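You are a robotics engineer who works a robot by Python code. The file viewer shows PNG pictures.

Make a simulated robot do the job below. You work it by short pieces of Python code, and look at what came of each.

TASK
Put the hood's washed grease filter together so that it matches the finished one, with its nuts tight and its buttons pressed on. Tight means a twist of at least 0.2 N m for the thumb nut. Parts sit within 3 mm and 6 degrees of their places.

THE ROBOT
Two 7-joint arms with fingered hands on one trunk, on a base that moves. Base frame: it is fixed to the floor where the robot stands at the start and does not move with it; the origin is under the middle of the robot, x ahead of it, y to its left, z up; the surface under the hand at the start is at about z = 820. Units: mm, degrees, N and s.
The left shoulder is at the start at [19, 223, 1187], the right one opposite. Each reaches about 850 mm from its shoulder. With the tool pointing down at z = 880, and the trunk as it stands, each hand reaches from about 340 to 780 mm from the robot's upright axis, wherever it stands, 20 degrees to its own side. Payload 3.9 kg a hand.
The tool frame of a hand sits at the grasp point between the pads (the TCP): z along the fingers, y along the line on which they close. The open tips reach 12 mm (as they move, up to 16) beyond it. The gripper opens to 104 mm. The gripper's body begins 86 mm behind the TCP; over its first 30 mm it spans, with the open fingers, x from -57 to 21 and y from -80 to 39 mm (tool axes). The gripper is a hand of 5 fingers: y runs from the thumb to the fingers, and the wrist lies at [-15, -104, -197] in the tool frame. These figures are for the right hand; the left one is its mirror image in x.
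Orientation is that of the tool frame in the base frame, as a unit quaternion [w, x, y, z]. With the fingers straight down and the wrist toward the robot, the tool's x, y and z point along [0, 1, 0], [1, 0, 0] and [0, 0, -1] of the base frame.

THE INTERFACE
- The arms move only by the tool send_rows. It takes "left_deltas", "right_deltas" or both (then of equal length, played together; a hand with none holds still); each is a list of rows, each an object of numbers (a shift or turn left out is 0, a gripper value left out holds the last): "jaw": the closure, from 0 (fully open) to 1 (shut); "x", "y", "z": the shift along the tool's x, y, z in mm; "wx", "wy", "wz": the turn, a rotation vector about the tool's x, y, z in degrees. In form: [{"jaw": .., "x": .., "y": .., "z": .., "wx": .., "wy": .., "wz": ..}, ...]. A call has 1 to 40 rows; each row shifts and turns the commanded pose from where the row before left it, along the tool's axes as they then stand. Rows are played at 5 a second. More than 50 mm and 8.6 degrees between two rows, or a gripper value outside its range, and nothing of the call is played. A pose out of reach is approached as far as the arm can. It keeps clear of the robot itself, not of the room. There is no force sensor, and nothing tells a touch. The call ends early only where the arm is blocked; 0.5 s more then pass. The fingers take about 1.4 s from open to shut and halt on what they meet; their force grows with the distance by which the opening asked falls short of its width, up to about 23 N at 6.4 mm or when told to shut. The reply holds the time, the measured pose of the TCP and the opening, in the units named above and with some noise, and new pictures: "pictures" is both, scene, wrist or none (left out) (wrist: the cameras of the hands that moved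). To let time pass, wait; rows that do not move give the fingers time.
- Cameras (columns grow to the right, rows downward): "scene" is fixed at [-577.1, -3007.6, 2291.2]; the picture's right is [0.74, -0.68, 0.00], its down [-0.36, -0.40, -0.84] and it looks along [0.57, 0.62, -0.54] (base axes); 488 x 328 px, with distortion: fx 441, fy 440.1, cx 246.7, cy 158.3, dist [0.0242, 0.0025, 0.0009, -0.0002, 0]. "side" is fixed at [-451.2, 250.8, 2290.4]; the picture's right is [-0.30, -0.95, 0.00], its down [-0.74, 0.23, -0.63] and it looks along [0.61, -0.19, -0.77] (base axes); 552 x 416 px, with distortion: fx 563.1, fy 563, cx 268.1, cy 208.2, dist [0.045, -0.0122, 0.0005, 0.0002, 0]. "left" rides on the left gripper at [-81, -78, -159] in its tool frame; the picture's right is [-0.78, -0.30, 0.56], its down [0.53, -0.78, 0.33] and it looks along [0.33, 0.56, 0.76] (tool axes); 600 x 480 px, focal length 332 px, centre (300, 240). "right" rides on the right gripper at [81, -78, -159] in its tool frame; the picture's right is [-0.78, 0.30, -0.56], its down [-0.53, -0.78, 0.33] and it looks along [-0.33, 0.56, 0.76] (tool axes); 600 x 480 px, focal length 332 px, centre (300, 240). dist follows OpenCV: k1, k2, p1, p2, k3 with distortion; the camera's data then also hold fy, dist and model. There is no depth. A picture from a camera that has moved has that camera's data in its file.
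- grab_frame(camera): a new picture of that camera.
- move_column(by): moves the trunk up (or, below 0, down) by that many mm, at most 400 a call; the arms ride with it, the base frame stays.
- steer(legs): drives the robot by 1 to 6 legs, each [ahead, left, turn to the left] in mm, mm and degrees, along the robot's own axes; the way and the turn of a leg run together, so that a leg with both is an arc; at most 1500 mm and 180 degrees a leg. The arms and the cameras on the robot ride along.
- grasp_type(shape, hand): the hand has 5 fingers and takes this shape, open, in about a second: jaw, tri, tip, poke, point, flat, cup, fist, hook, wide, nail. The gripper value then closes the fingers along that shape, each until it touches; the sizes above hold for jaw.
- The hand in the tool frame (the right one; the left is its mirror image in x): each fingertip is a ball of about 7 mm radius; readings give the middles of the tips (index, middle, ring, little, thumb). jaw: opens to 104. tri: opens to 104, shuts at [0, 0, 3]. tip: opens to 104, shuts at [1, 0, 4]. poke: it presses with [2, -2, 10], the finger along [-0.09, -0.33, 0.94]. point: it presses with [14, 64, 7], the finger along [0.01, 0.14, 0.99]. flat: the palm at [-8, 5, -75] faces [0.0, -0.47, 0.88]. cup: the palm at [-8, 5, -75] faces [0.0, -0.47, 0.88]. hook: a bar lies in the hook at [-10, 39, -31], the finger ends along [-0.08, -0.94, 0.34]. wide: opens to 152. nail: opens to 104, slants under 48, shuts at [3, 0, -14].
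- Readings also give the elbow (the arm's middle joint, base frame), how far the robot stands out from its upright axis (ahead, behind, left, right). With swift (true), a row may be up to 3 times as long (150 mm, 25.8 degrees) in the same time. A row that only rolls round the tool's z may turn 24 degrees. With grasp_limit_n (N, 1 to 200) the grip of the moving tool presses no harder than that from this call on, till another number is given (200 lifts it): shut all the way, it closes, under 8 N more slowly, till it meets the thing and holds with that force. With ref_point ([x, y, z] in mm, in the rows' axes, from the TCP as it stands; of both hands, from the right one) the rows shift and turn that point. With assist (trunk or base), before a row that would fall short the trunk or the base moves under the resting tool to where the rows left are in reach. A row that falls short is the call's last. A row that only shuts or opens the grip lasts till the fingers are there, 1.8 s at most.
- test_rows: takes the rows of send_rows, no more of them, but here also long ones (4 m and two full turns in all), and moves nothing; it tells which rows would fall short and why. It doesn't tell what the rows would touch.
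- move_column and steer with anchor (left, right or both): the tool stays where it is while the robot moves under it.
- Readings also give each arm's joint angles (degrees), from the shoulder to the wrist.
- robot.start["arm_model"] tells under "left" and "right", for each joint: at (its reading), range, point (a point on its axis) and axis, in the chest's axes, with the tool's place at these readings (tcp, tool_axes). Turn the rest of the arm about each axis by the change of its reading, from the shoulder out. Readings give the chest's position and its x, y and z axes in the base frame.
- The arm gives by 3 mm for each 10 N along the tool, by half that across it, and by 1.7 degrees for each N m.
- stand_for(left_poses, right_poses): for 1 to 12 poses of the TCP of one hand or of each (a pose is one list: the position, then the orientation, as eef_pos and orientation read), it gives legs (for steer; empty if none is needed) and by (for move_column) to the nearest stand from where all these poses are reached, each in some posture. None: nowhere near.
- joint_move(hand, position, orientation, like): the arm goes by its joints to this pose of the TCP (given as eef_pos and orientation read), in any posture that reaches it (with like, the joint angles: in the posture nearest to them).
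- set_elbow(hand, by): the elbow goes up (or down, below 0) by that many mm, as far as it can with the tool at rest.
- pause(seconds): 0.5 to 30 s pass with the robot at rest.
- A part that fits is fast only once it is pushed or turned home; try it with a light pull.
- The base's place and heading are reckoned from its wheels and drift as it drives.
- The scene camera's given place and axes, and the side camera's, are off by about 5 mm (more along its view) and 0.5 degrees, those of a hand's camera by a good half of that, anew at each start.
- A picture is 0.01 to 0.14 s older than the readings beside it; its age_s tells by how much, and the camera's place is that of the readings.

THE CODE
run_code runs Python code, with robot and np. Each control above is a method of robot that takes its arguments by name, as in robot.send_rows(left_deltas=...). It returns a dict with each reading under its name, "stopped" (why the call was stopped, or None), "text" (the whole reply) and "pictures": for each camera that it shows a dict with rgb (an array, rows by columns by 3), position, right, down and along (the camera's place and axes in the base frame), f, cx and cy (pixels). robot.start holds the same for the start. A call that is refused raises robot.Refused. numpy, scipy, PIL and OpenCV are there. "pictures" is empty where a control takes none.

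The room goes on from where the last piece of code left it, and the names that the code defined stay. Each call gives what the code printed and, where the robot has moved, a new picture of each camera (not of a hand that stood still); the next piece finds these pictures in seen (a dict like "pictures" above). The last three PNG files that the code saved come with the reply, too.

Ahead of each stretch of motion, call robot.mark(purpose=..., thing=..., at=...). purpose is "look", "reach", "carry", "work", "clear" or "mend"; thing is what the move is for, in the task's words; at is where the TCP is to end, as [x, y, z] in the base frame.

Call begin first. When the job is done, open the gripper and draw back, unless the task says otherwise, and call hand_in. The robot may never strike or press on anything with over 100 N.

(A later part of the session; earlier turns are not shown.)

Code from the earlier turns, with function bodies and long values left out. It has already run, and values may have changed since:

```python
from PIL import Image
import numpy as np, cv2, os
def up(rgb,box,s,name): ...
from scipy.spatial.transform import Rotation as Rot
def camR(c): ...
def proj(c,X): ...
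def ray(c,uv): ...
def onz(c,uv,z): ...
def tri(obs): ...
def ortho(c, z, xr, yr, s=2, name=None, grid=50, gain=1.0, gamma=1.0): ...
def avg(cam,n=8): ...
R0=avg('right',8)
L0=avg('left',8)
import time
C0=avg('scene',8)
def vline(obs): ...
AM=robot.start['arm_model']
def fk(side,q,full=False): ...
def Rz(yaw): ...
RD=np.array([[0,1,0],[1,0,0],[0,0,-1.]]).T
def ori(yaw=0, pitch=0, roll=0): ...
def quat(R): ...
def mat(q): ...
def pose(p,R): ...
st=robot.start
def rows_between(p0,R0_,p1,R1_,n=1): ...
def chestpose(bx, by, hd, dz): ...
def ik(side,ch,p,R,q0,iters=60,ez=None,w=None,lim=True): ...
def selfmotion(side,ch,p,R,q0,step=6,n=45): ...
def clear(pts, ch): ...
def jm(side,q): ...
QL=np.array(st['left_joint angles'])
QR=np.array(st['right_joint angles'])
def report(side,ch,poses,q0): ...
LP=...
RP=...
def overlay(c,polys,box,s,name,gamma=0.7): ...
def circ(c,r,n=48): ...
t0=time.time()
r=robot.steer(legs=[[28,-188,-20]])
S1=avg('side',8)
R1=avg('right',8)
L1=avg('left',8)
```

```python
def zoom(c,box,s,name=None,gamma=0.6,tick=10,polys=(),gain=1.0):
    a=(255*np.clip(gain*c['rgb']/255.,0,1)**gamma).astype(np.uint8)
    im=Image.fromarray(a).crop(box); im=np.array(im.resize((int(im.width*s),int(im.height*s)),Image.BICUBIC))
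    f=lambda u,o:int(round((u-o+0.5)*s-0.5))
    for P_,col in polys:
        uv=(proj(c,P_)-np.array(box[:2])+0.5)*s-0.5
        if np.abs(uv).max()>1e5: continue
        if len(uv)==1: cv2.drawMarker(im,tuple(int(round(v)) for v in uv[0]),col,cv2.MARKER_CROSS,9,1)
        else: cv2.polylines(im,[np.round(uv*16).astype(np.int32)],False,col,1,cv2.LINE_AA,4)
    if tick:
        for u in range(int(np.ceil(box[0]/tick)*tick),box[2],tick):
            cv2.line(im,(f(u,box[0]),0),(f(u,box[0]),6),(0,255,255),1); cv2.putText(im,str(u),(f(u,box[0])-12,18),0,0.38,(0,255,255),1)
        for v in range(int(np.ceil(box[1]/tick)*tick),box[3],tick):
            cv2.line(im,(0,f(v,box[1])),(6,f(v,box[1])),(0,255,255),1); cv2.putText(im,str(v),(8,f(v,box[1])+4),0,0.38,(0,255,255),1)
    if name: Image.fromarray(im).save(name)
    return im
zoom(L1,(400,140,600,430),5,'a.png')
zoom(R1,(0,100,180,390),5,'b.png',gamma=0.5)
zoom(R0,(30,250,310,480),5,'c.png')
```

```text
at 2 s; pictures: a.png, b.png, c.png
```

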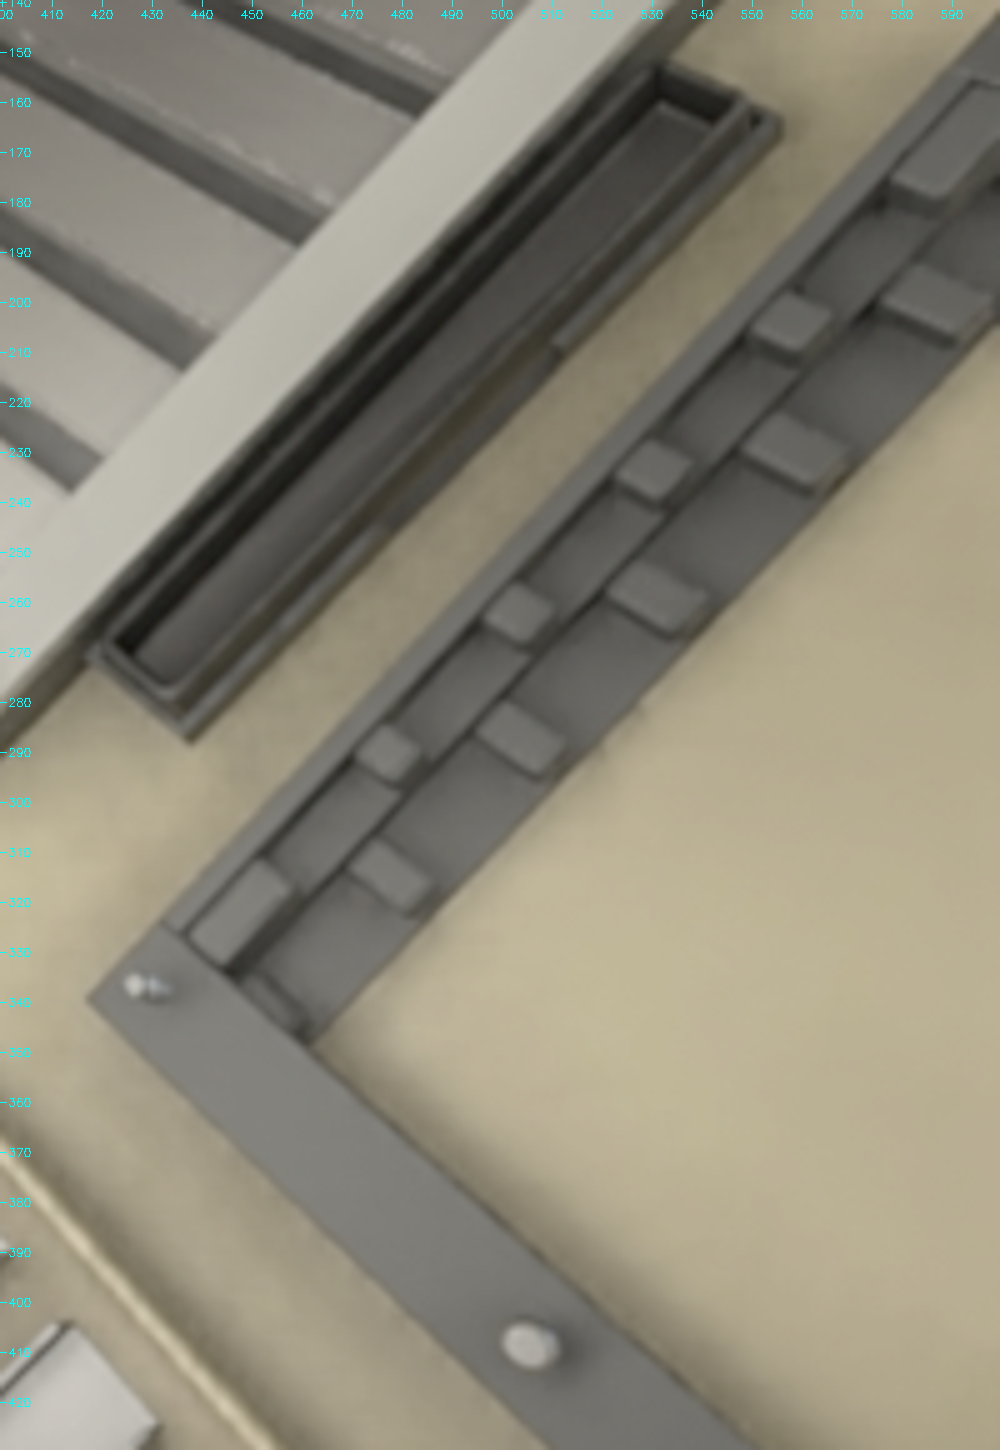

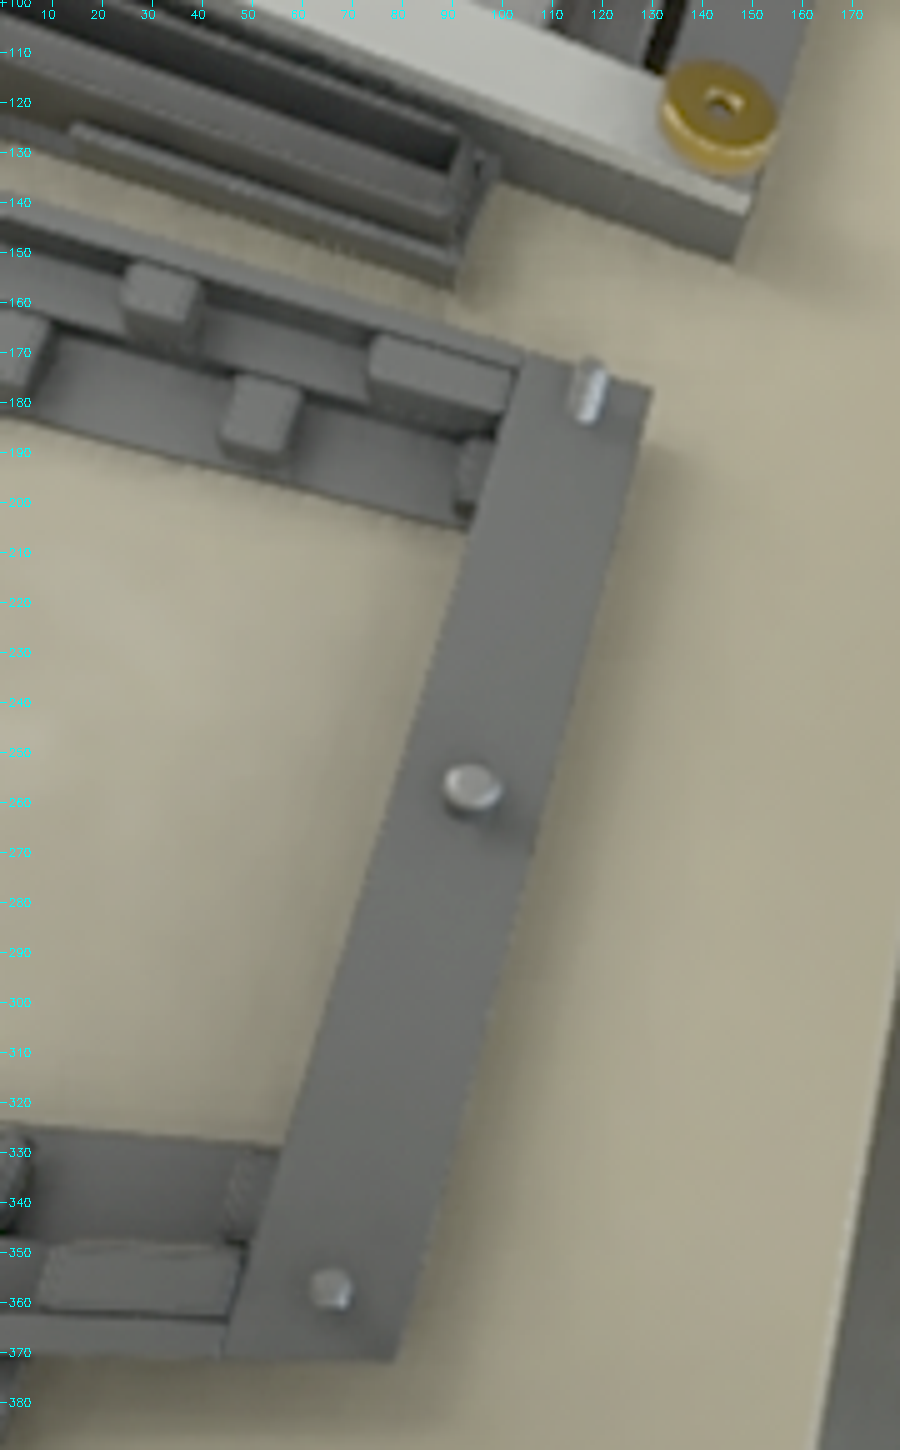

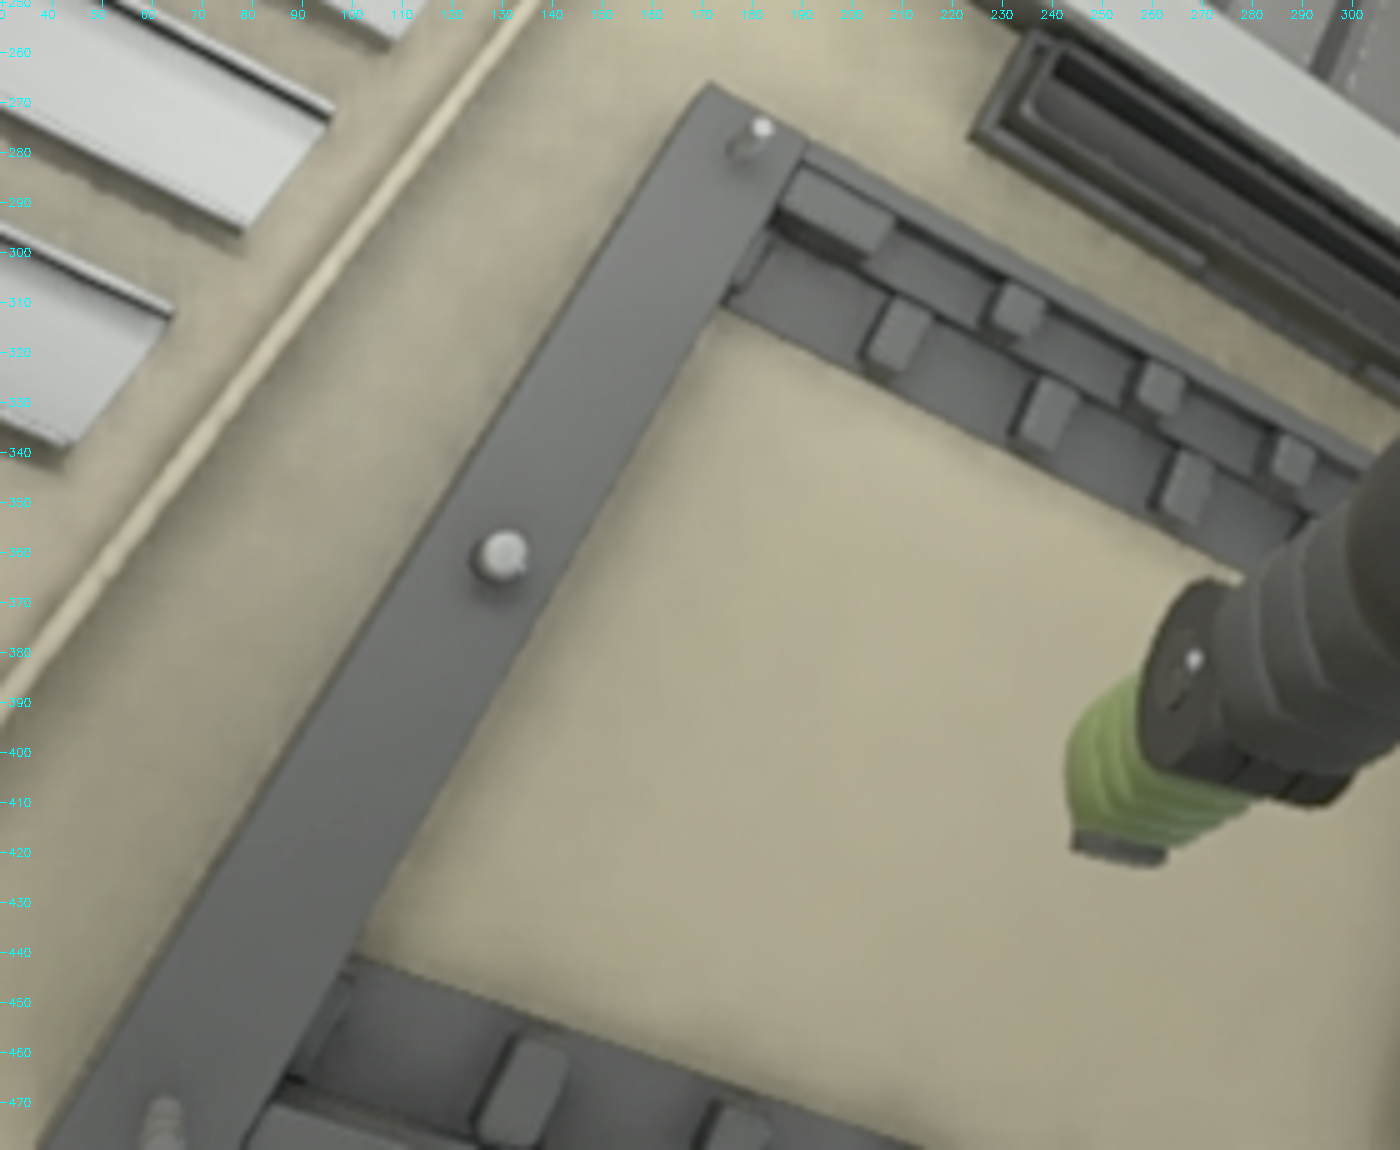

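```python
zoom(R0,(0,50,300,350),4.5,'a.png',gamma=0.8)
zoom(L0,(430,30,600,310),5,'b.png',gamma=0.8)
zoom(L1,(260,190,480,480),5,'c.png',gamma=0.8)
```

```text
at 2 s; pictures: a.png, b.png, c.png
```

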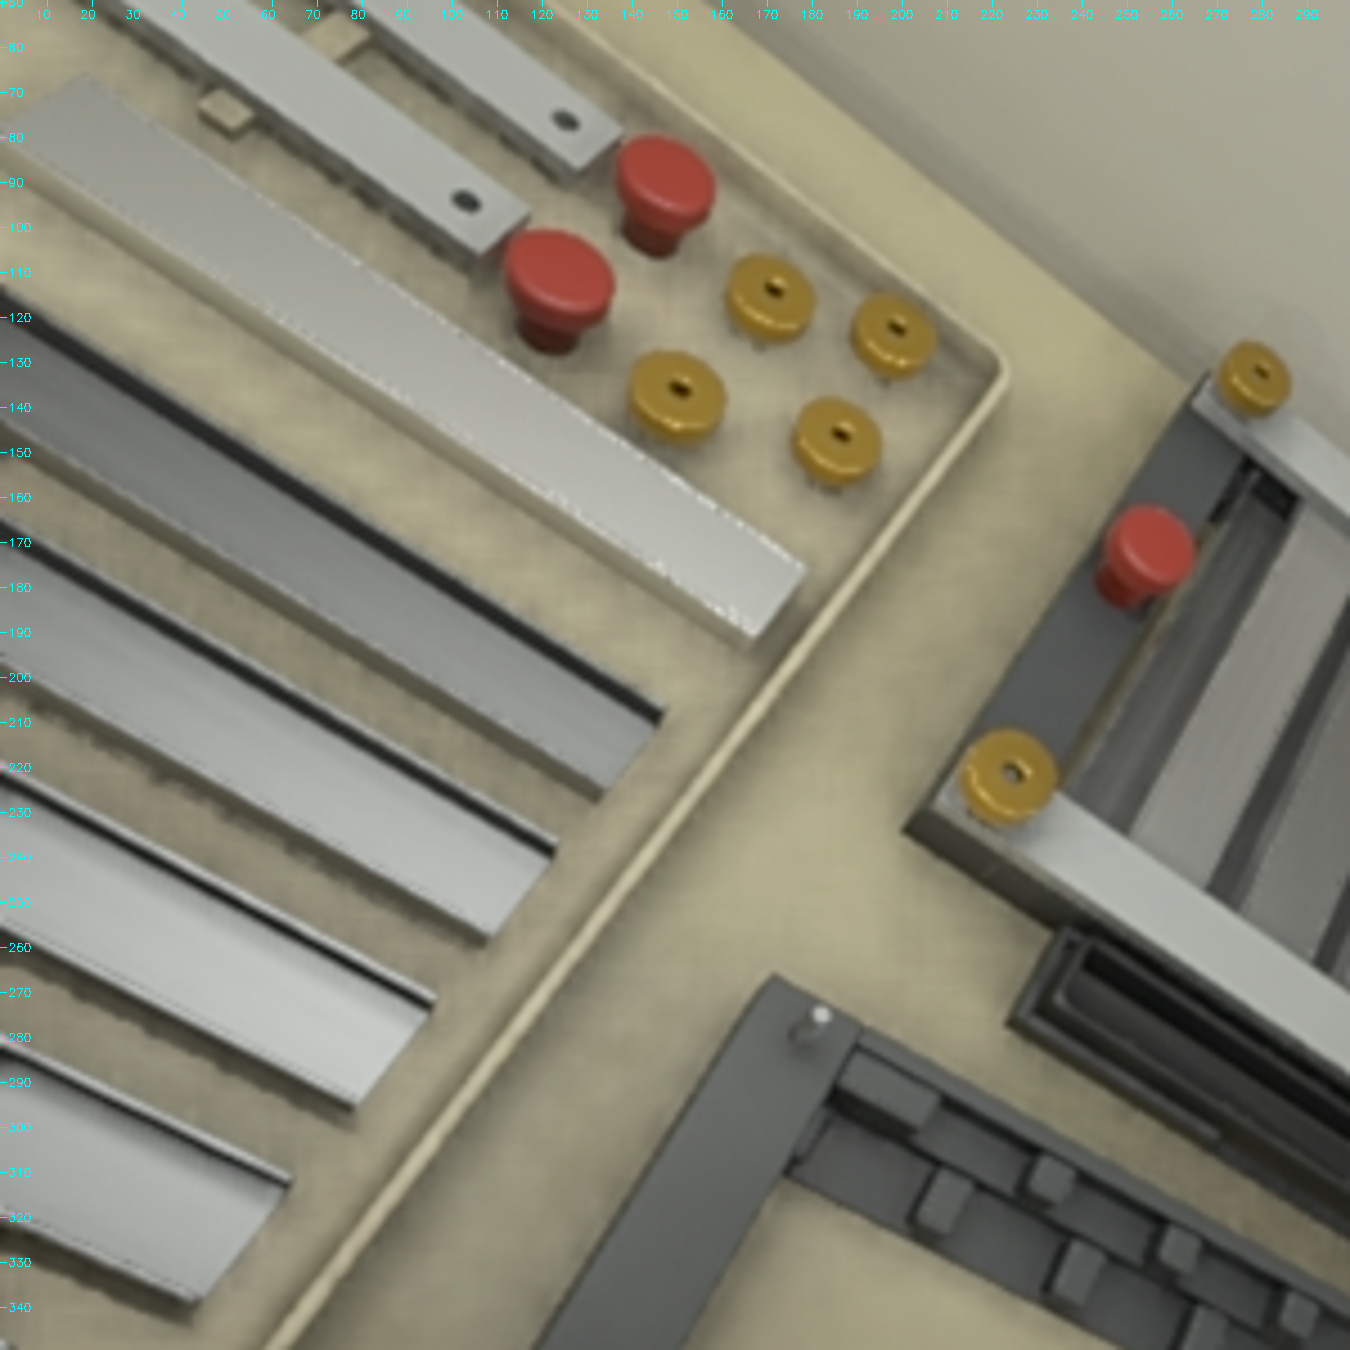

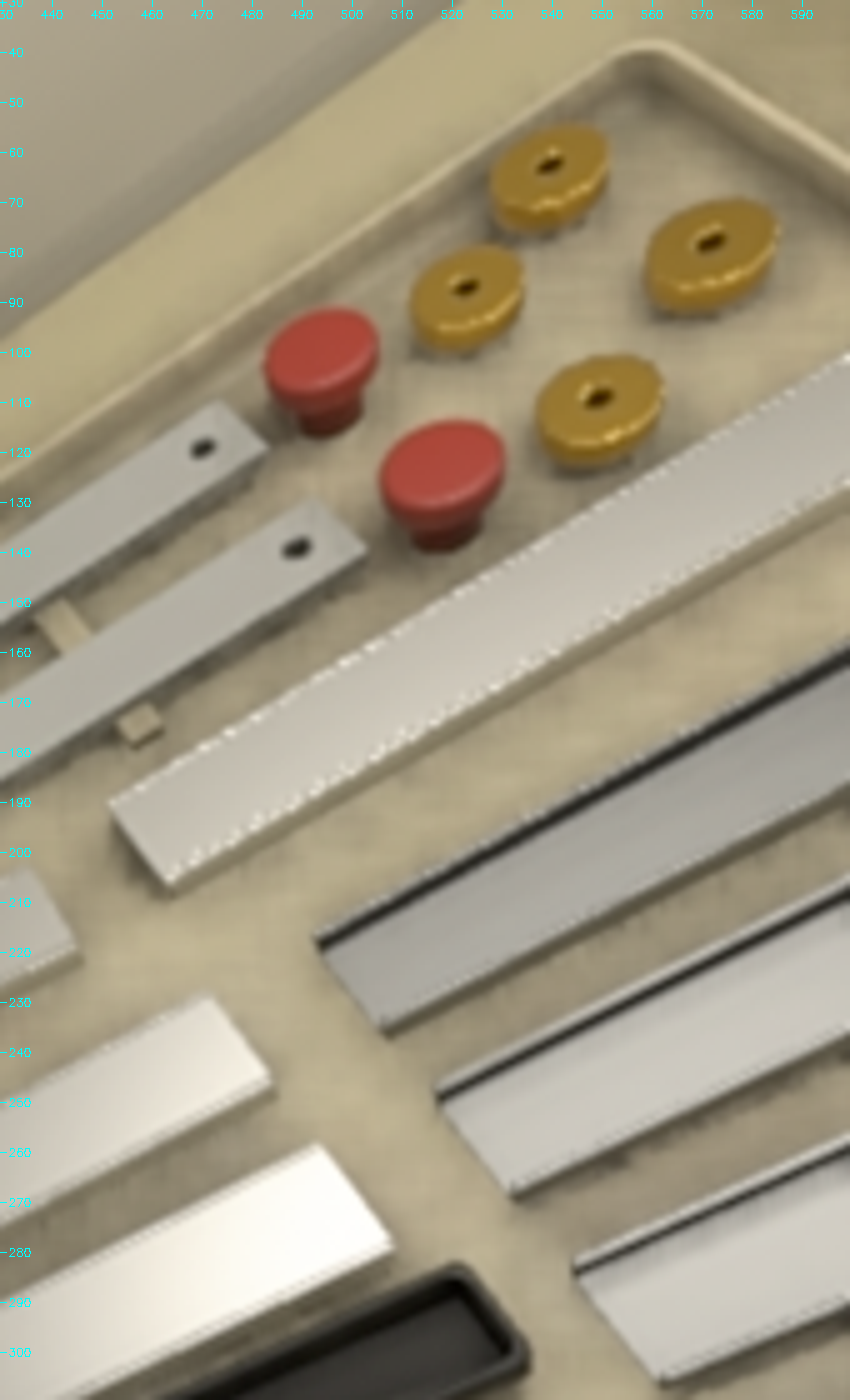

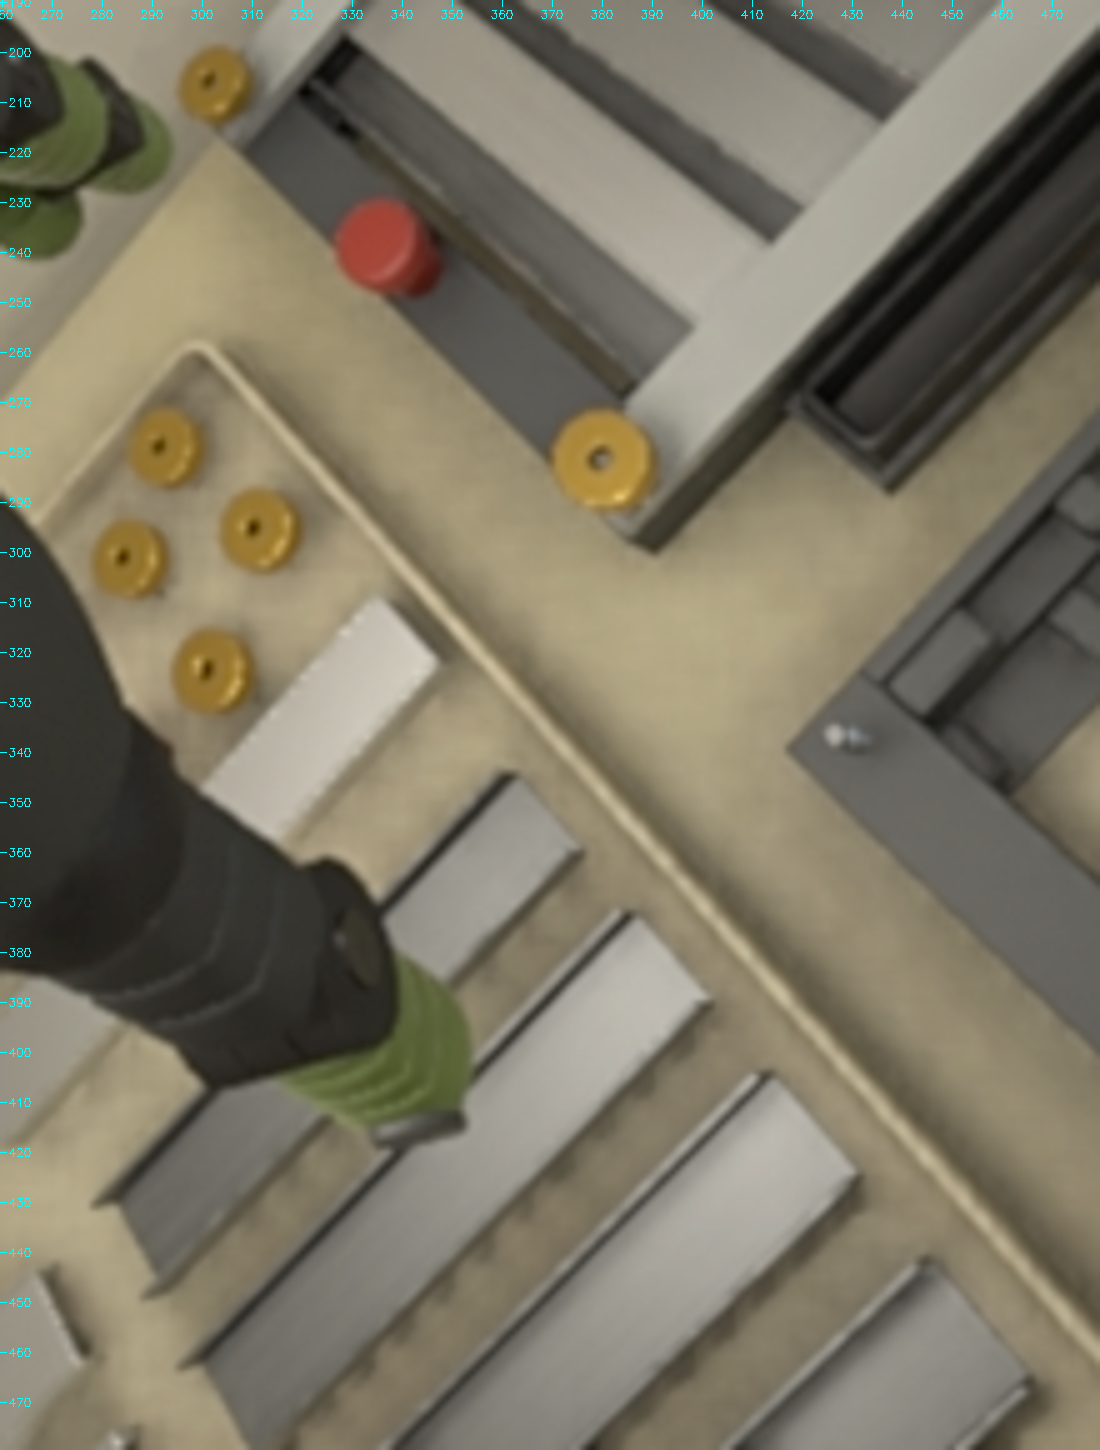

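```python
from scipy.optimize import least_squares
V={}; OBS={}
def addview(name,c,hand,stand=1): c=dict(c); c['hand']=hand; c['stand']=stand; V[name]=c
addview('L0',L0,'left',0); addview('R0',R0,'right',0); addview('L1',L1,'left',1); addview('R1',R1,'right',1)
def clicks(view,box,s,d):
    for k,(X,Y) in d.items(): OBS[(view,k)]=np.array([box[0]+(X+0.5)/s-0.5,box[1]+(Y+0.5)/s-0.5])
clicks('L1',(400,140),5,dict(cFL=(86,997),sFL=(134,985),pegL=(529,1345),jL=(163,921),lt1=(390,876),lt2=(519,738),lt3=(656,597),lt4=(794,452),lt5=(935,303),ut1=(387,753),ut2=(518,613),ut3=(652,469),ut4=(789,324),jR=(957,66)))
clicks('R1',(0,100),5,dict(cFR=(652,388),sFR=(592,369),pegR=(472,785),sNR=(329,1285),cNR=(397,1361),ut4=(162,288),lt5=(260,402),jR=(526,351),fNR=(722,103)))
clicks('R0',(30,250),5,dict(cFL=(711,82),sFL=(762,127),pegL=(504,553),sNL=(165,1110),jL=(808,140),lt1=(899,333),lt2=(1048,410),lt3=(1188,484),ut1=(1018,305),ut2=(1162,384),ut3=(1294,457)))
clicks('R0',(0,50),4.5,dict(hF=(565,120),hN=(466,201),n1=(680,387),n2=(774,288),n3=(841,433),n4=(897,327),b1=(560,272),b2=(667,177),fNL=(1013,772),fFL=(1260,372),fbL=(1152,547),c1RF=(805,569),c1RN=(752,637),c1LF=(84,75),
    t5RF=(667,706),t4RF=(558,840),t3RF=(437,997),t2RF=(291,1177),t4RN=(488,937),t3RN=(355,1106),t2RN=(194,1301),t5RN=(603,792),fcNL=(902,829)))
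clicks('L0',(430,30),5,dict(hF=(203,447),hN=(296,547),n1=(598,397),n2=(465,287),n3=(710,241),n4=(549,164),b1=(442,467),b2=(321,351),c1LF=(108,803),c1LN=(167,882),t5LF=(313,932),t4LF=(434,1088),t3LF=(570,1259),t5LN=(384,1027),t4LN=(511,1193),t3LN=(660,1380)))
clicks('L1',(260,190),5,dict(n1=(207,668),n2=(123,556),n3=(253,526),n4=(158,445),fNL=(600,458),fFL=(209,79),fbL=(376,242),c1RF=(378,597),c1RN=(438,660),t5RF=(505,772),t4RF=(623,908),t3RF=(760,1071),t2RF=(922,1257),t5RN=(579,851),t4RN=(709,999),t3RN=(857,1174),t2RN=(1030,1384),t5LF=(91,1202),t5LN=(141,1297),t4LF=(177,1366),fcNL=(654,553)))
CAL={'left':np.zeros(6),'right':np.zeros(6)}; STAND={0:np.zeros(3),1:np.zeros(3)}; VD={}
def fixcam(c,cal=None,so=None,vd=None):
    cal=CAL[c['hand']] if cal is None else cal; so=STAND[c['stand']] if so is None else so
    if vd is not None: cal=cal+vd
    R=camR(c); U,_,Wt=np.linalg.svd(R); R=U@Wt
    p=np.asarray(c['position'])+R.T@cal[:3]; R=Rot.from_rotvec(np.radians(cal[3:6])).as_matrix()@R
    Z=Rz(so[2]); p=Z@p+[so[0],so[1],0]; R=R@Z.T
    o=dict(c); o.update(position=p,right=R[0],down=R[1],along=R[2]); return o
def cam(n): return fixcam(V[n],vd=VD.get(n))
PT={}
def bundle(verbose=True,extra=None,ref=1):
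    names=sorted({k for v,k in OBS}); names=[k for k in names if sum(1 for v,kk in OBS if kk==k)>=2]
    views=sorted({v for v,k in OBS if k in names}); stands=[s for s in STAND if s!=ref]
    X0=[PT[k] if k in PT else tri([(cam(v),OBS[(v,kk)]) for v,kk in OBS if kk==k])[0] for k in names]
    x0=np.r_[CAL['left'],CAL['right'],np.ravel([STAND[s] for s in stands]),np.ravel([VD.get(v,np.zeros(6)) for v in views]),np.ravel(X0)]
    idx={v:[(names.index(k),OBS[(vv,k)]) for vv,k in OBS if vv==v and k in names] for v in views}
    o1=12+3*len(stands); o2=o1+6*len(views)
    def un(x):
        so={s:x[12+3*i:15+3*i] for i,s in enumerate(stands)}; so[ref]=np.zeros(3)
        return {'left':x[:6],'right':x[6:12]},so,x[o1:o2].reshape(-1,6),x[o2:].reshape(-1,3)
    def res(x,sep=False):
        cal,so,vd,X=un(x); out=[]
        for i,v in enumerate(views):
            c=fixcam(V[v],cal[V[v]['hand']],so[V[v]['stand']],vd[i])
            out.append((proj(c,X[[a for a,b in idx[v]]])-np.array([b for a,b in idx[v]])).ravel()/0.4)
        if sep: return out
        out+=[x[:12]/np.tile([2,2,2,.25,.25,.25],2),x[12:o1]/np.tile([4,4,.5],len(stands)),(vd/[.3,.3,.3,.06,.06,.06]).ravel()]
        if extra: out.append(extra(dict(zip(names,X))))
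        return np.concatenate(out)
    s=least_squares(res,x0,loss='soft_l1',f_scale=2,x_scale='jac')
    cal,so,vd,X=un(s.x); CAL.update(cal); STAND.update(so); VD.update(dict(zip(views,vd))); PT.update(dict(zip(names,X)))
    sd=np.sqrt(np.diag(np.linalg.pinv(s.jac.T@s.jac)))
    print('cal',{k:v.round(2) for k,v in cal.items()},'sd',sd[:12].round(2),'stand',{k:v.round(2) for k,v in so.items()})
    for v,r_ in zip(views,res(s.x,True)):
        r_=r_.reshape(-1,2)*0.4; print(v,'rms %.2f'%np.sqrt((r_**2).mean()),[(names[a],rr.round(1).tolist()) for (a,b),rr in zip(idx[v],r_) if np.abs(rr).max()>1.0])
    if verbose:
        for k,x,d in zip(names,X,sd[o2:].reshape(-1,3)): print(k,x.round(1),d.round(1))
bundle()
```

```text
cal {'left': array([ 1.05,  0.05,  0.59,  0.16, -0.08,  0.06]), 'right': array([ 0.21, -0.81, -0.86, -0.07, -0.03, -0.18])} sd [1.88 1.71 1.57 0.22 0.21 0.16 1.75 1.76 1.63 0.2  0.21 0.2 ] stand {0: array([0.67, 2.3 , 0.18]), 1: array([0., 0., 0.])}
L0 rms 0.13 []
L1 rms 0.18 []
R0 rms 0.15 []
R1 rms 0.28 []
b1 [762.3 -22.4 845.3] [4.3 4.5 5. ]
b2 [815.1 -23.7 845.7] [5.  4.6 5.2]
c1LF [737.5  88.  831.5] [4.  5.4 5. ]
c1RF [ 732.8 -120.   833.1] [4.7 3.5 6.4]
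c1RN [ 708.8 -118.8  823.7] [4.4 3.5 6.6]
cFL [ 617.5 -174.4  836. ] [3.2 2.8 6.4]
fFL [ 894.6 -205.   863.2] [7.2 3.1 6.3]
fNL [ 694.8 -198.9  862.6] [4.1 2.7 6. ]
fbL [ 797.  -202.   861.9] [5.5 2.9 6.1]
fcNL [ 685.5 -185.3  814.3] [4.1 2.8 6.6]
hF [819.9   9.8 833.6] [5.  4.9 5.3]
hN [773.9  10.8 832.7] [4.5 4.8 5.2]
jL [ 617.  -201.5  834.7] [3.2 2.5 6.4]
jR [ 615.3 -468.2  839.1] [3.1 2.3 5. ]
lt1 [ 588.4 -245.7  826.1] [2.9 2.3 6.5]
lt2 [ 588.7 -290.   826.1] [2.9 2.2 6.4]
lt3 [ 588.1 -334.4  827.2] [2.9 2.3 6.4]
lt5 [ 588.2 -422.6  828.2] [2.8 2.1 4.9]
n1 [762.5 -62.  832.2] [4.5 4.1 5.2]
n2 [815.3 -62.8 832.6] [5.1 4.2 5.4]
n3 [ 783.7 -104.4  832.2] [4.8 3.8 5.4]
n4 [833.5 -97.8 832.8] [5.4 4.  5.5]
pegL [ 506.4 -187.9  847.6] [2.3 2.5 6.5]
sFL [ 605.3 -187.5  859.3] [3.1 2.6 6.1]
t2RF [ 525.  -109.7  823.6] [2.5 3.4 6.9]
t2RN [ 495.5 -109.3  823.2] [2.3 3.4 7. ]
t3RF [ 573.3 -111.4  829.4] [2.8 3.4 6.6]
t3RN [ 544.9 -111.   822.2] [2.6 3.4 6.8]
t4LF [625.8  70.1 831. ] [3.2 4.9 4.7]
t4RF [ 623.3 -111.3  826.3] [3.3 3.5 6.6]
t4RN [ 594.  -111.7  822. ] [3.  3.4 6.7]
t5LF [674.8  68.8 831.5] [3.5 5.  4.8]
t5LN [645.3  69.8 830.3] [3.3 4.9 4.8]
t5RF [ 668.6 -113.3  834.1] [3.9 3.5 6.4]
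t5RN [ 641.2 -112.8  826.4] [3.5 3.5 6.5]
ut1 [ 605.4 -267.9  836.2] [3.1 2.2 6.3]
ut2 [ 605.  -312.3  837.8] [3.1 2.2 6.2]
ut3 [ 605.3 -357.1  836.8] [3.1 2.4 6.2]
ut4 [ 605.1 -401.   836.1] [2.9 2.1 4.8]
at 2 s; pictures: none, as the robot has not moved
```

```python
fr=[robot.grab_frame(camera='left')['pictures']['left'] for i in range(12)]
print(np.std([f['position'] for f in fr],0),np.std([f['along'] for f in fr],0))
LAST=r
for side,cs in [('left',[(L0,st),(L1,r)]),('right',[(R0,st),(R1,r)])]:
    for c,rd in cs:
        Rt=mat(rd[side+'_orientation']); print(side,(Rt.T@(c['position']-np.array(rd[side+'_eef_pos']))).round(2),(camR(c)@Rt).round(4).tolist())
    c=st['pictures'][side]; Rt=mat(st[side+'_orientation']); print(' same',(Rt.T@(c['position']-np.array(st[side+'_eef_pos']))).round(2),(camR(c)@Rt).round(4).tolist())
def chest(rd): return np.array(rd['chest position']),np.array(rd['chest axes']).T
q=np.array(r['left_joint angles']); ch=chest(r)
def simpath(side,ch,q,poses,show=True):
    out=[]
    for p,R in poses:
        q,err,pts=ik(side,ch,p,R,q); out.append((q,err,pts))
    return out
def interp(p0,R0_,p1,R1_,n):
    rv=Rot.from_matrix(R0_.T@R1_).as_rotvec()
    return [(np.array(p0)+(np.array(p1)-np.array(p0))*i/n,R0_@Rot.from_rotvec(rv*i/n).as_matrix()) for i in range(1,n+1)]
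ps=interp(r['left_eef_pos'],mat(r['left_orientation']),[665,-22,825],ori(0),12)
for (p,R),(qq,err,pts) in zip(ps,simpath('left',ch,q,ps)): print(p.round(),qq.round(),round(err,1),pts[3].round())
```

```text
[1.13686838e-13 2.84217094e-14 2.27373675e-13] [1.11022302e-16 2.77555756e-17 0.00000000e+00]
left [ -80.6   -78.55 -159.98] [[-0.7759, -0.2949, 0.5576], [0.5354, -0.7754, 0.3348], [0.3336, 0.5584, 0.7596]]
left [ -80.57  -76.36 -160.22] [[-0.7751, -0.2943, 0.559], [0.5355, -0.7756, 0.3342], [0.3351, 0.5583, 0.759]]
 same [ -80.6   -78.55 -159.98] [[-0.7759, -0.2949, 0.5576], [0.5354, -0.7754, 0.3348], [0.3336, 0.5584, 0.7596]]
right [  80.02  -76.52 -157.28] [[-0.7754, 0.2967, -0.5574], [-0.5355, -0.7768, 0.3313], [-0.3346, 0.5555, 0.7613]]
right [  80.19  -77.28 -159.16] [[-0.7768, 0.2969, -0.5554], [-0.5351, -0.7761, 0.3334], [-0.3321, 0.5562, 0.7618]]
 same [  80.02  -76.52 -157.28] [[-0.7754, 0.2967, -0.5574], [-0.5355, -0.7768, 0.3313], [-0.3346, 0.5555, 0.7613]]
[ 605. -168. 1097.] [  62.   18.  -16.   95.   23. -113.   19.] 0.0 [ 387.    8. 1050.]
[ 610. -154. 1073.] [  59.   19.  -15.   96.   22. -111.   19.] 0.0 [ 378.   20. 1033.]
[ 616. -141. 1048.] [  55.   21.  -14.   97.   22. -108.   19.] 0.0 [ 369.   32. 1018.]
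[ 621. -128. 1023.] [  51.   22.  -13.   97.   21. -105.   19.] 0.0 [ 359.   44. 1004.]
[ 627. -115.  998.] [  48.   23.  -12.   97.   20. -102.   20.] 0.0 [349.  54. 991.]
[ 632. -101.  974.] [ 44.  24. -11.  96.  19. -98.  20.] 0.0 [338.  64. 980.]
[638. -88. 949.] [ 41.  25. -10.  95.  18. -95.  20.] 0.0 [328.  72. 970.]
[643. -75. 924.] [ 39.  26. -10.  93.  18. -91.  21.] 0.0 [318.  80. 962.]
[649. -62. 899.] [ 36.  26.  -9.  91.  17. -87.  21.] 0.0 [309.  86. 954.]
[654. -48. 875.] [ 34.  26.  -8.  89.  16. -83.  21.] 0.0 [301.  91. 948.]
[660. -35. 850.] [ 32.  27.  -7.  86.  15. -79.  22.] 0.0 [294.  95. 944.]
[665. -22. 825.] [ 31.  27.  -7.  82.  14. -75.  22.] 0.0 [288.  97. 940.]
at 2 s; pictures: none, as the robot has not moved
```

```python
MOUNT={'left':(np.array([-80.6,-77.6,-159.3]),np.array([[-0.7759,-0.2958,0.5572],[0.5354,-0.7760,0.3335],[0.3336,0.5571,0.7605]])),
       'right':(np.array([80.6,-77.6,-159.3]),np.array([[-0.7759,0.2958,-0.5572],[-0.5354,-0.7760,0.3335],[-0.3336,0.5571,0.7605]]))}
def orth(M): U,_,W=np.linalg.svd(M); return U@W
def toolpose(c,side):
    R=orth(camR(c).T@orth(MOUNT[side][1])); return np.asarray(c['position'])-R@MOUNT[side][0],R
def ypr(R):
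    yaw=np.degrees(np.arctan2(R[1,1],R[0,1])); e=np.degrees(Rot.from_matrix((Rz(yaw)@RD).T@R).as_rotvec()); return np.array([yaw,e[0],e[1]])
CMD={}; JAW={'left':0.,'right':0.}
for s_,c in (('left',L1),('right',R1)): CMD[s_]=toolpose(c,s_)
LOG=[]
def status(r,side):
    global LAST; LAST=r
    c=robot.grab_frame(camera=side)['pictures'][side]; p,R=toolpose(c,side)
    LOG.append((side,r,p,R,CMD[side]))
    print(f"t {r['t']} stop {r['stopped']} | cmd {CMD[side][0].round(1)} {ypr(CMD[side][1]).round(1)} | cam-tcp {p.round(1)} {ypr(R).round(2)} | read {r[side+'_eef_pos']} gap {r[side+'_finger_gap']}")
    print('   q',r[side+'_joint angles'],'elbow',r[side+'_elbow'],'chest z',r['chest position'][2],'tips',r[side+'_fingertips'])
    ex=[k for k in r if k not in st and k!='pictures']
    for k in ex: print('   !!',k,r[k])
def torows(side,poses,jaws=None):
    pp,Rp=CMD[side]; rows=[]
    for i,(p,R) in enumerate(poses):
        d=Rp.T@(np.array(p)-pp); w=np.degrees(Rot.from_matrix(Rp.T@R).as_rotvec())
        row=dict(x=float(d[0]),y=float(d[1]),z=float(d[2]),wx=float(w[0]),wy=float(w[1]),wz=float(w[2]))
        if jaws is not None and jaws[i] is not None: row['jaw']=float(np.clip(jaws[i],0,1))
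        rows.append(row); pp=np.array(p,float); Rp=R
    return rows
def play(side,poses,jaws=None,test=True,quiet=False,**kw):
    rows=torows(side,poses,jaws)
    if test:
        t=robot.test_rows(**{side+'_deltas':rows})['text']
        if 'every row is in reach' not in t: raise RuntimeError(t)
    r=robot.send_rows(**{side+'_deltas':rows},**kw)
    CMD[side]=(np.array(poses[-1][0],float),poses[-1][1])
    if jaws is not None:
        jj=[j for j in jaws if j is not None]
        if jj: JAW[side]=jj[-1]
    if not quiet or r['stopped']: status(r,side)
    else: globals()['LAST']=r
    if r['stopped']: print(r['text']); raise RuntimeError('stopped')
    return r
def spline(side,way,vmax=42,wmax=7.5,v0=14,v1=8,acc=14,blend=25):
    # way: list of (p,R); corners rounded; speeds in mm per row
    Ps=[CMD[side][0]]+[np.array(w[0],float) for w in way]; Rs=[CMD[side][1]]+[w[1] for w in way]
    rv=[np.zeros(3)]
    for a,b in zip(Rs[:-1],Rs[1:]): rv.append(rv[-1]+Rot.from_matrix(b@a.T).as_rotvec())
    k=vmax/np.radians(wmax); Q=np.hstack([np.array(Ps),np.array(rv)*k])
    ln=lambda d:max(np.linalg.norm(d[:3]),np.linalg.norm(d[3:]))
    pts=[Q[0]]
    for i in range(1,len(Q)-1):
        la,lb=ln(Q[i]-Q[i-1]),ln(Q[i+1]-Q[i]); b=blend[i-1] if hasattr(blend,'__len__') else blend
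        a_=Q[i]+(Q[i-1]-Q[i])*min(0.5,b/max(la,1e-6)); b_=Q[i]+(Q[i+1]-Q[i])*min(0.5,2*b/max(lb,1e-6) if lb>la else b/max(lb,1e-6))
        for t in np.linspace(0,1,12): pts.append((1-t)**2*a_+2*t*(1-t)*Q[i]+t*t*b_)
    pts.append(Q[-1]); pts=np.array(pts); s=np.r_[0,np.cumsum([ln(d)+1e-9 for d in np.diff(pts,axis=0)])]
    for n in range(1,200):
        v=np.minimum(vmax,np.minimum(v0+acc*np.arange(n),v1+acc*np.arange(n)[::-1]))
        if v.sum()>=s[-1]: break
    ss=np.cumsum(v)/v.sum()*s[-1]
    X=np.stack([np.interp(ss,s,pts[:,j]) for j in range(6)],1)
    out=[(x[:3],Rot.from_rotvec(x[3:]/k).as_matrix()@Rs[0]) for x in X]
    out[-1]=(Ps[-1],Rs[-1]); return out
def gap2jaw(g): return 1-g/104.
def go(side,way,jaw=None,jaw_span=(0,1),**kw):
    sk={k:kw.pop(k) for k in ['vmax','wmax','v0','v1','acc','blend'] if k in kw}
    ps=spline(side,way,**sk); jaws=None
    if jaw is not None:
        t=(np.arange(1,len(ps)+1)/len(ps)-jaw_span[0])/(jaw_span[1]-jaw_span[0]); jaws=list(JAW[side]+(jaw-JAW[side])*np.clip(t,0,1))
    return play(side,ps,jaws,**kw)
def snap(name,side='left',n=6):
    addview(name,avg(side,n),side,CURSTAND); V[name]['rd']=LAST; return cam(name)
CURSTAND=1
robot.mark(purpose='reach',thing='first lower baffle channel',at=[655,-22,930])
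r=robot.grasp_type(shape='tri',hand='left'); status(r,'left')
r=go('left',[([655,-22,935],ori(0))],jaw=gap2jaw(44))
c=snap('L2'); zoom(c,(0,0,600,480),2.3,'a.png',gamma=0.8,tick=50)
```

```text
t 3.0 stop None | cmd [ 600.7 -181.1 1123.3] [-19.8   0.1   0.1] | cam-tcp [ 598.8 -178.9 1121.8] [-19.68   0.26  -0.04] | read [600.6, -178.4, 1121.1] gap 102.1
   q [66.2, 15.9, -16.2, 93.6, 23.6, -115.4, 18.4] elbow [394.1, -2.0, 1065.6] chest z 1187.6 tips [[-8.8, 57.9, 3.3], [8.6, 58.2, 3.8], [24.9, -7.4, -51.9], [36.5, -9.2, -56.5], [-0.4, -58.1, 1.6]]
t 5.4 stop None | cmd [655. -22. 935.] [0. 0. 0.] | cam-tcp [654.6 -20.9 932.6] [-0.01  0.28 -0.15] | read [655.6, -21.0, 932.4] gap 46.6
   q [38.1, 28.9, -5.2, 92.7, 17.3, -92.0, 21.7] elbow [319.2, 102.6, 965.0] chest z 1188.7 tips [[-8.5, 29.4, 4.2], [9.0, 28.5, 4.1], [25.3, -7.1, -56.0], [36.5, -7.5, -62.4], [-0.1, -30.1, 2.4]]
   !! left joints allow a turn about the tool's z of [110.0, -120.0]
at 5 s; pictures: scene, left, side, a.png
```

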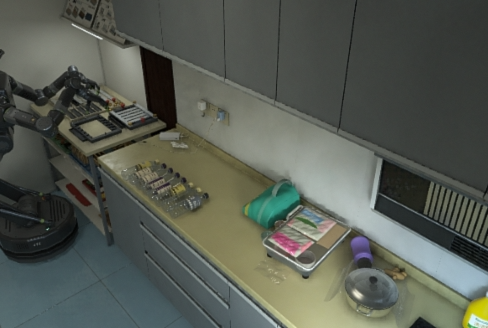

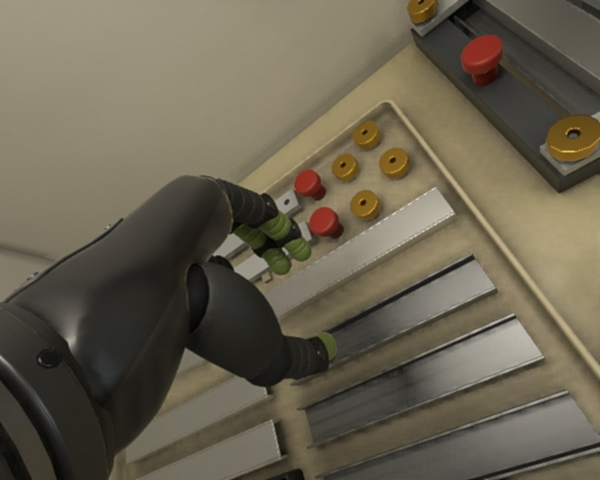

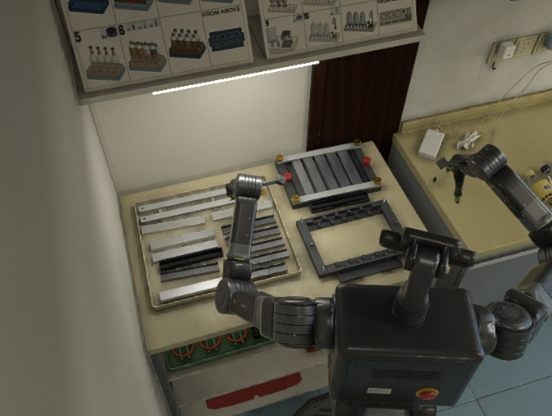

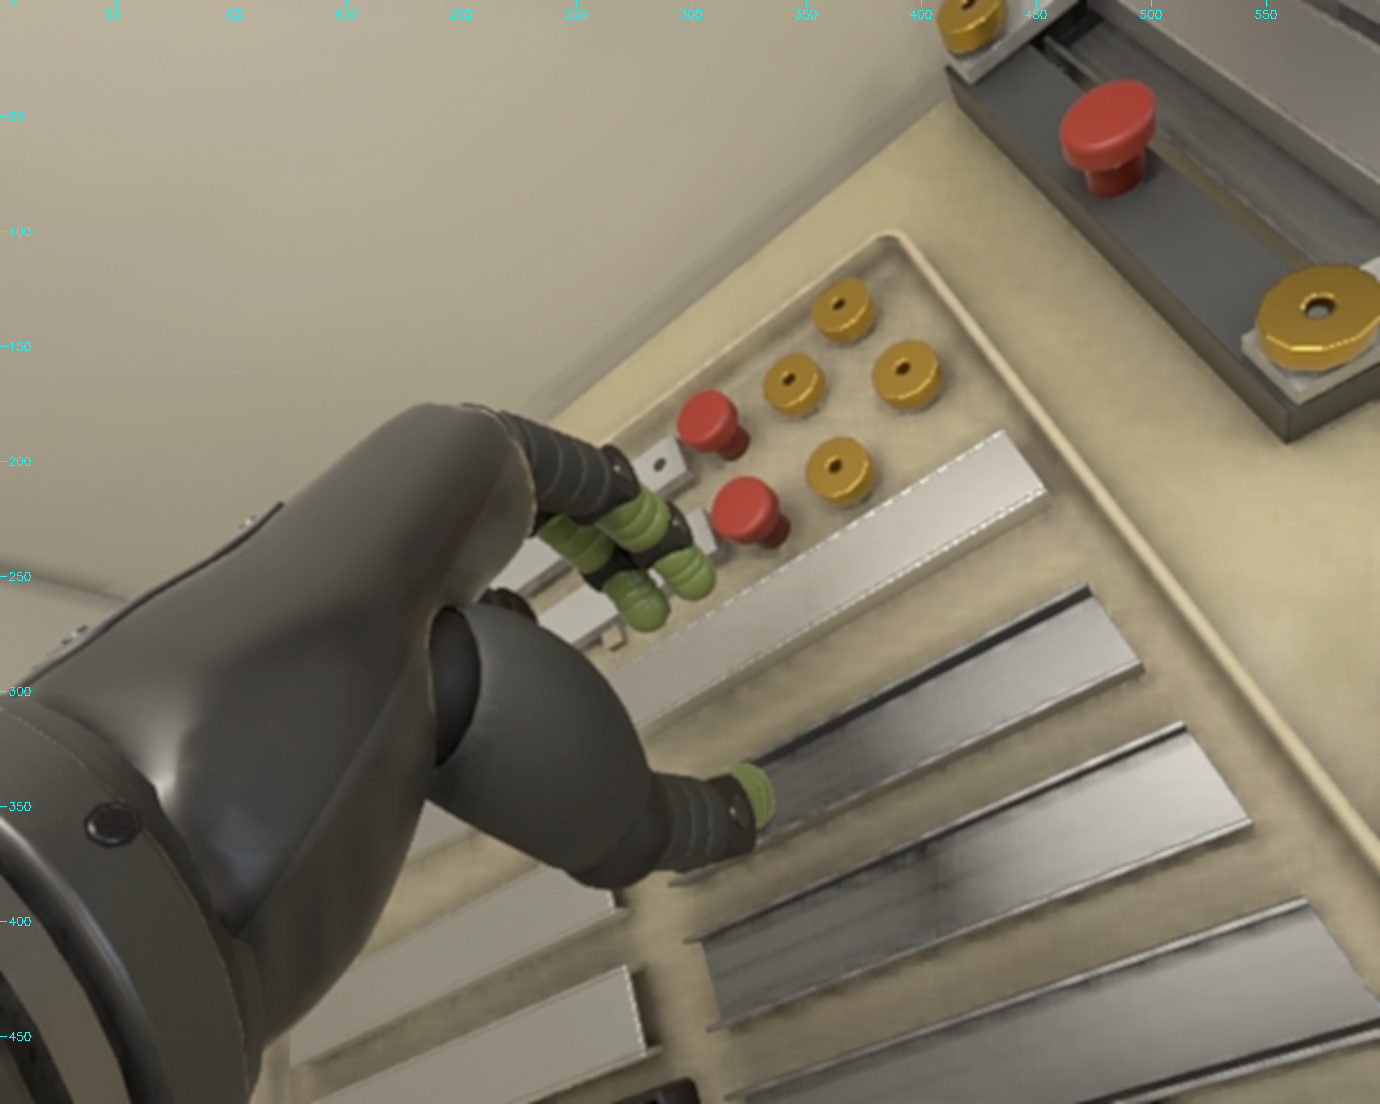

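```python
c=cam('L2')
zoom(c,(270,90,560,370),4.8,'a.png',gamma=0.8)
zoom(c,(250,340,420,480),7,'b.png',gamma=0.8)
zoom(c,(400,0,600,200),6,'c.png',gamma=0.7)
```

```text
at 5 s; pictures: a.png, b.png, c.png
```

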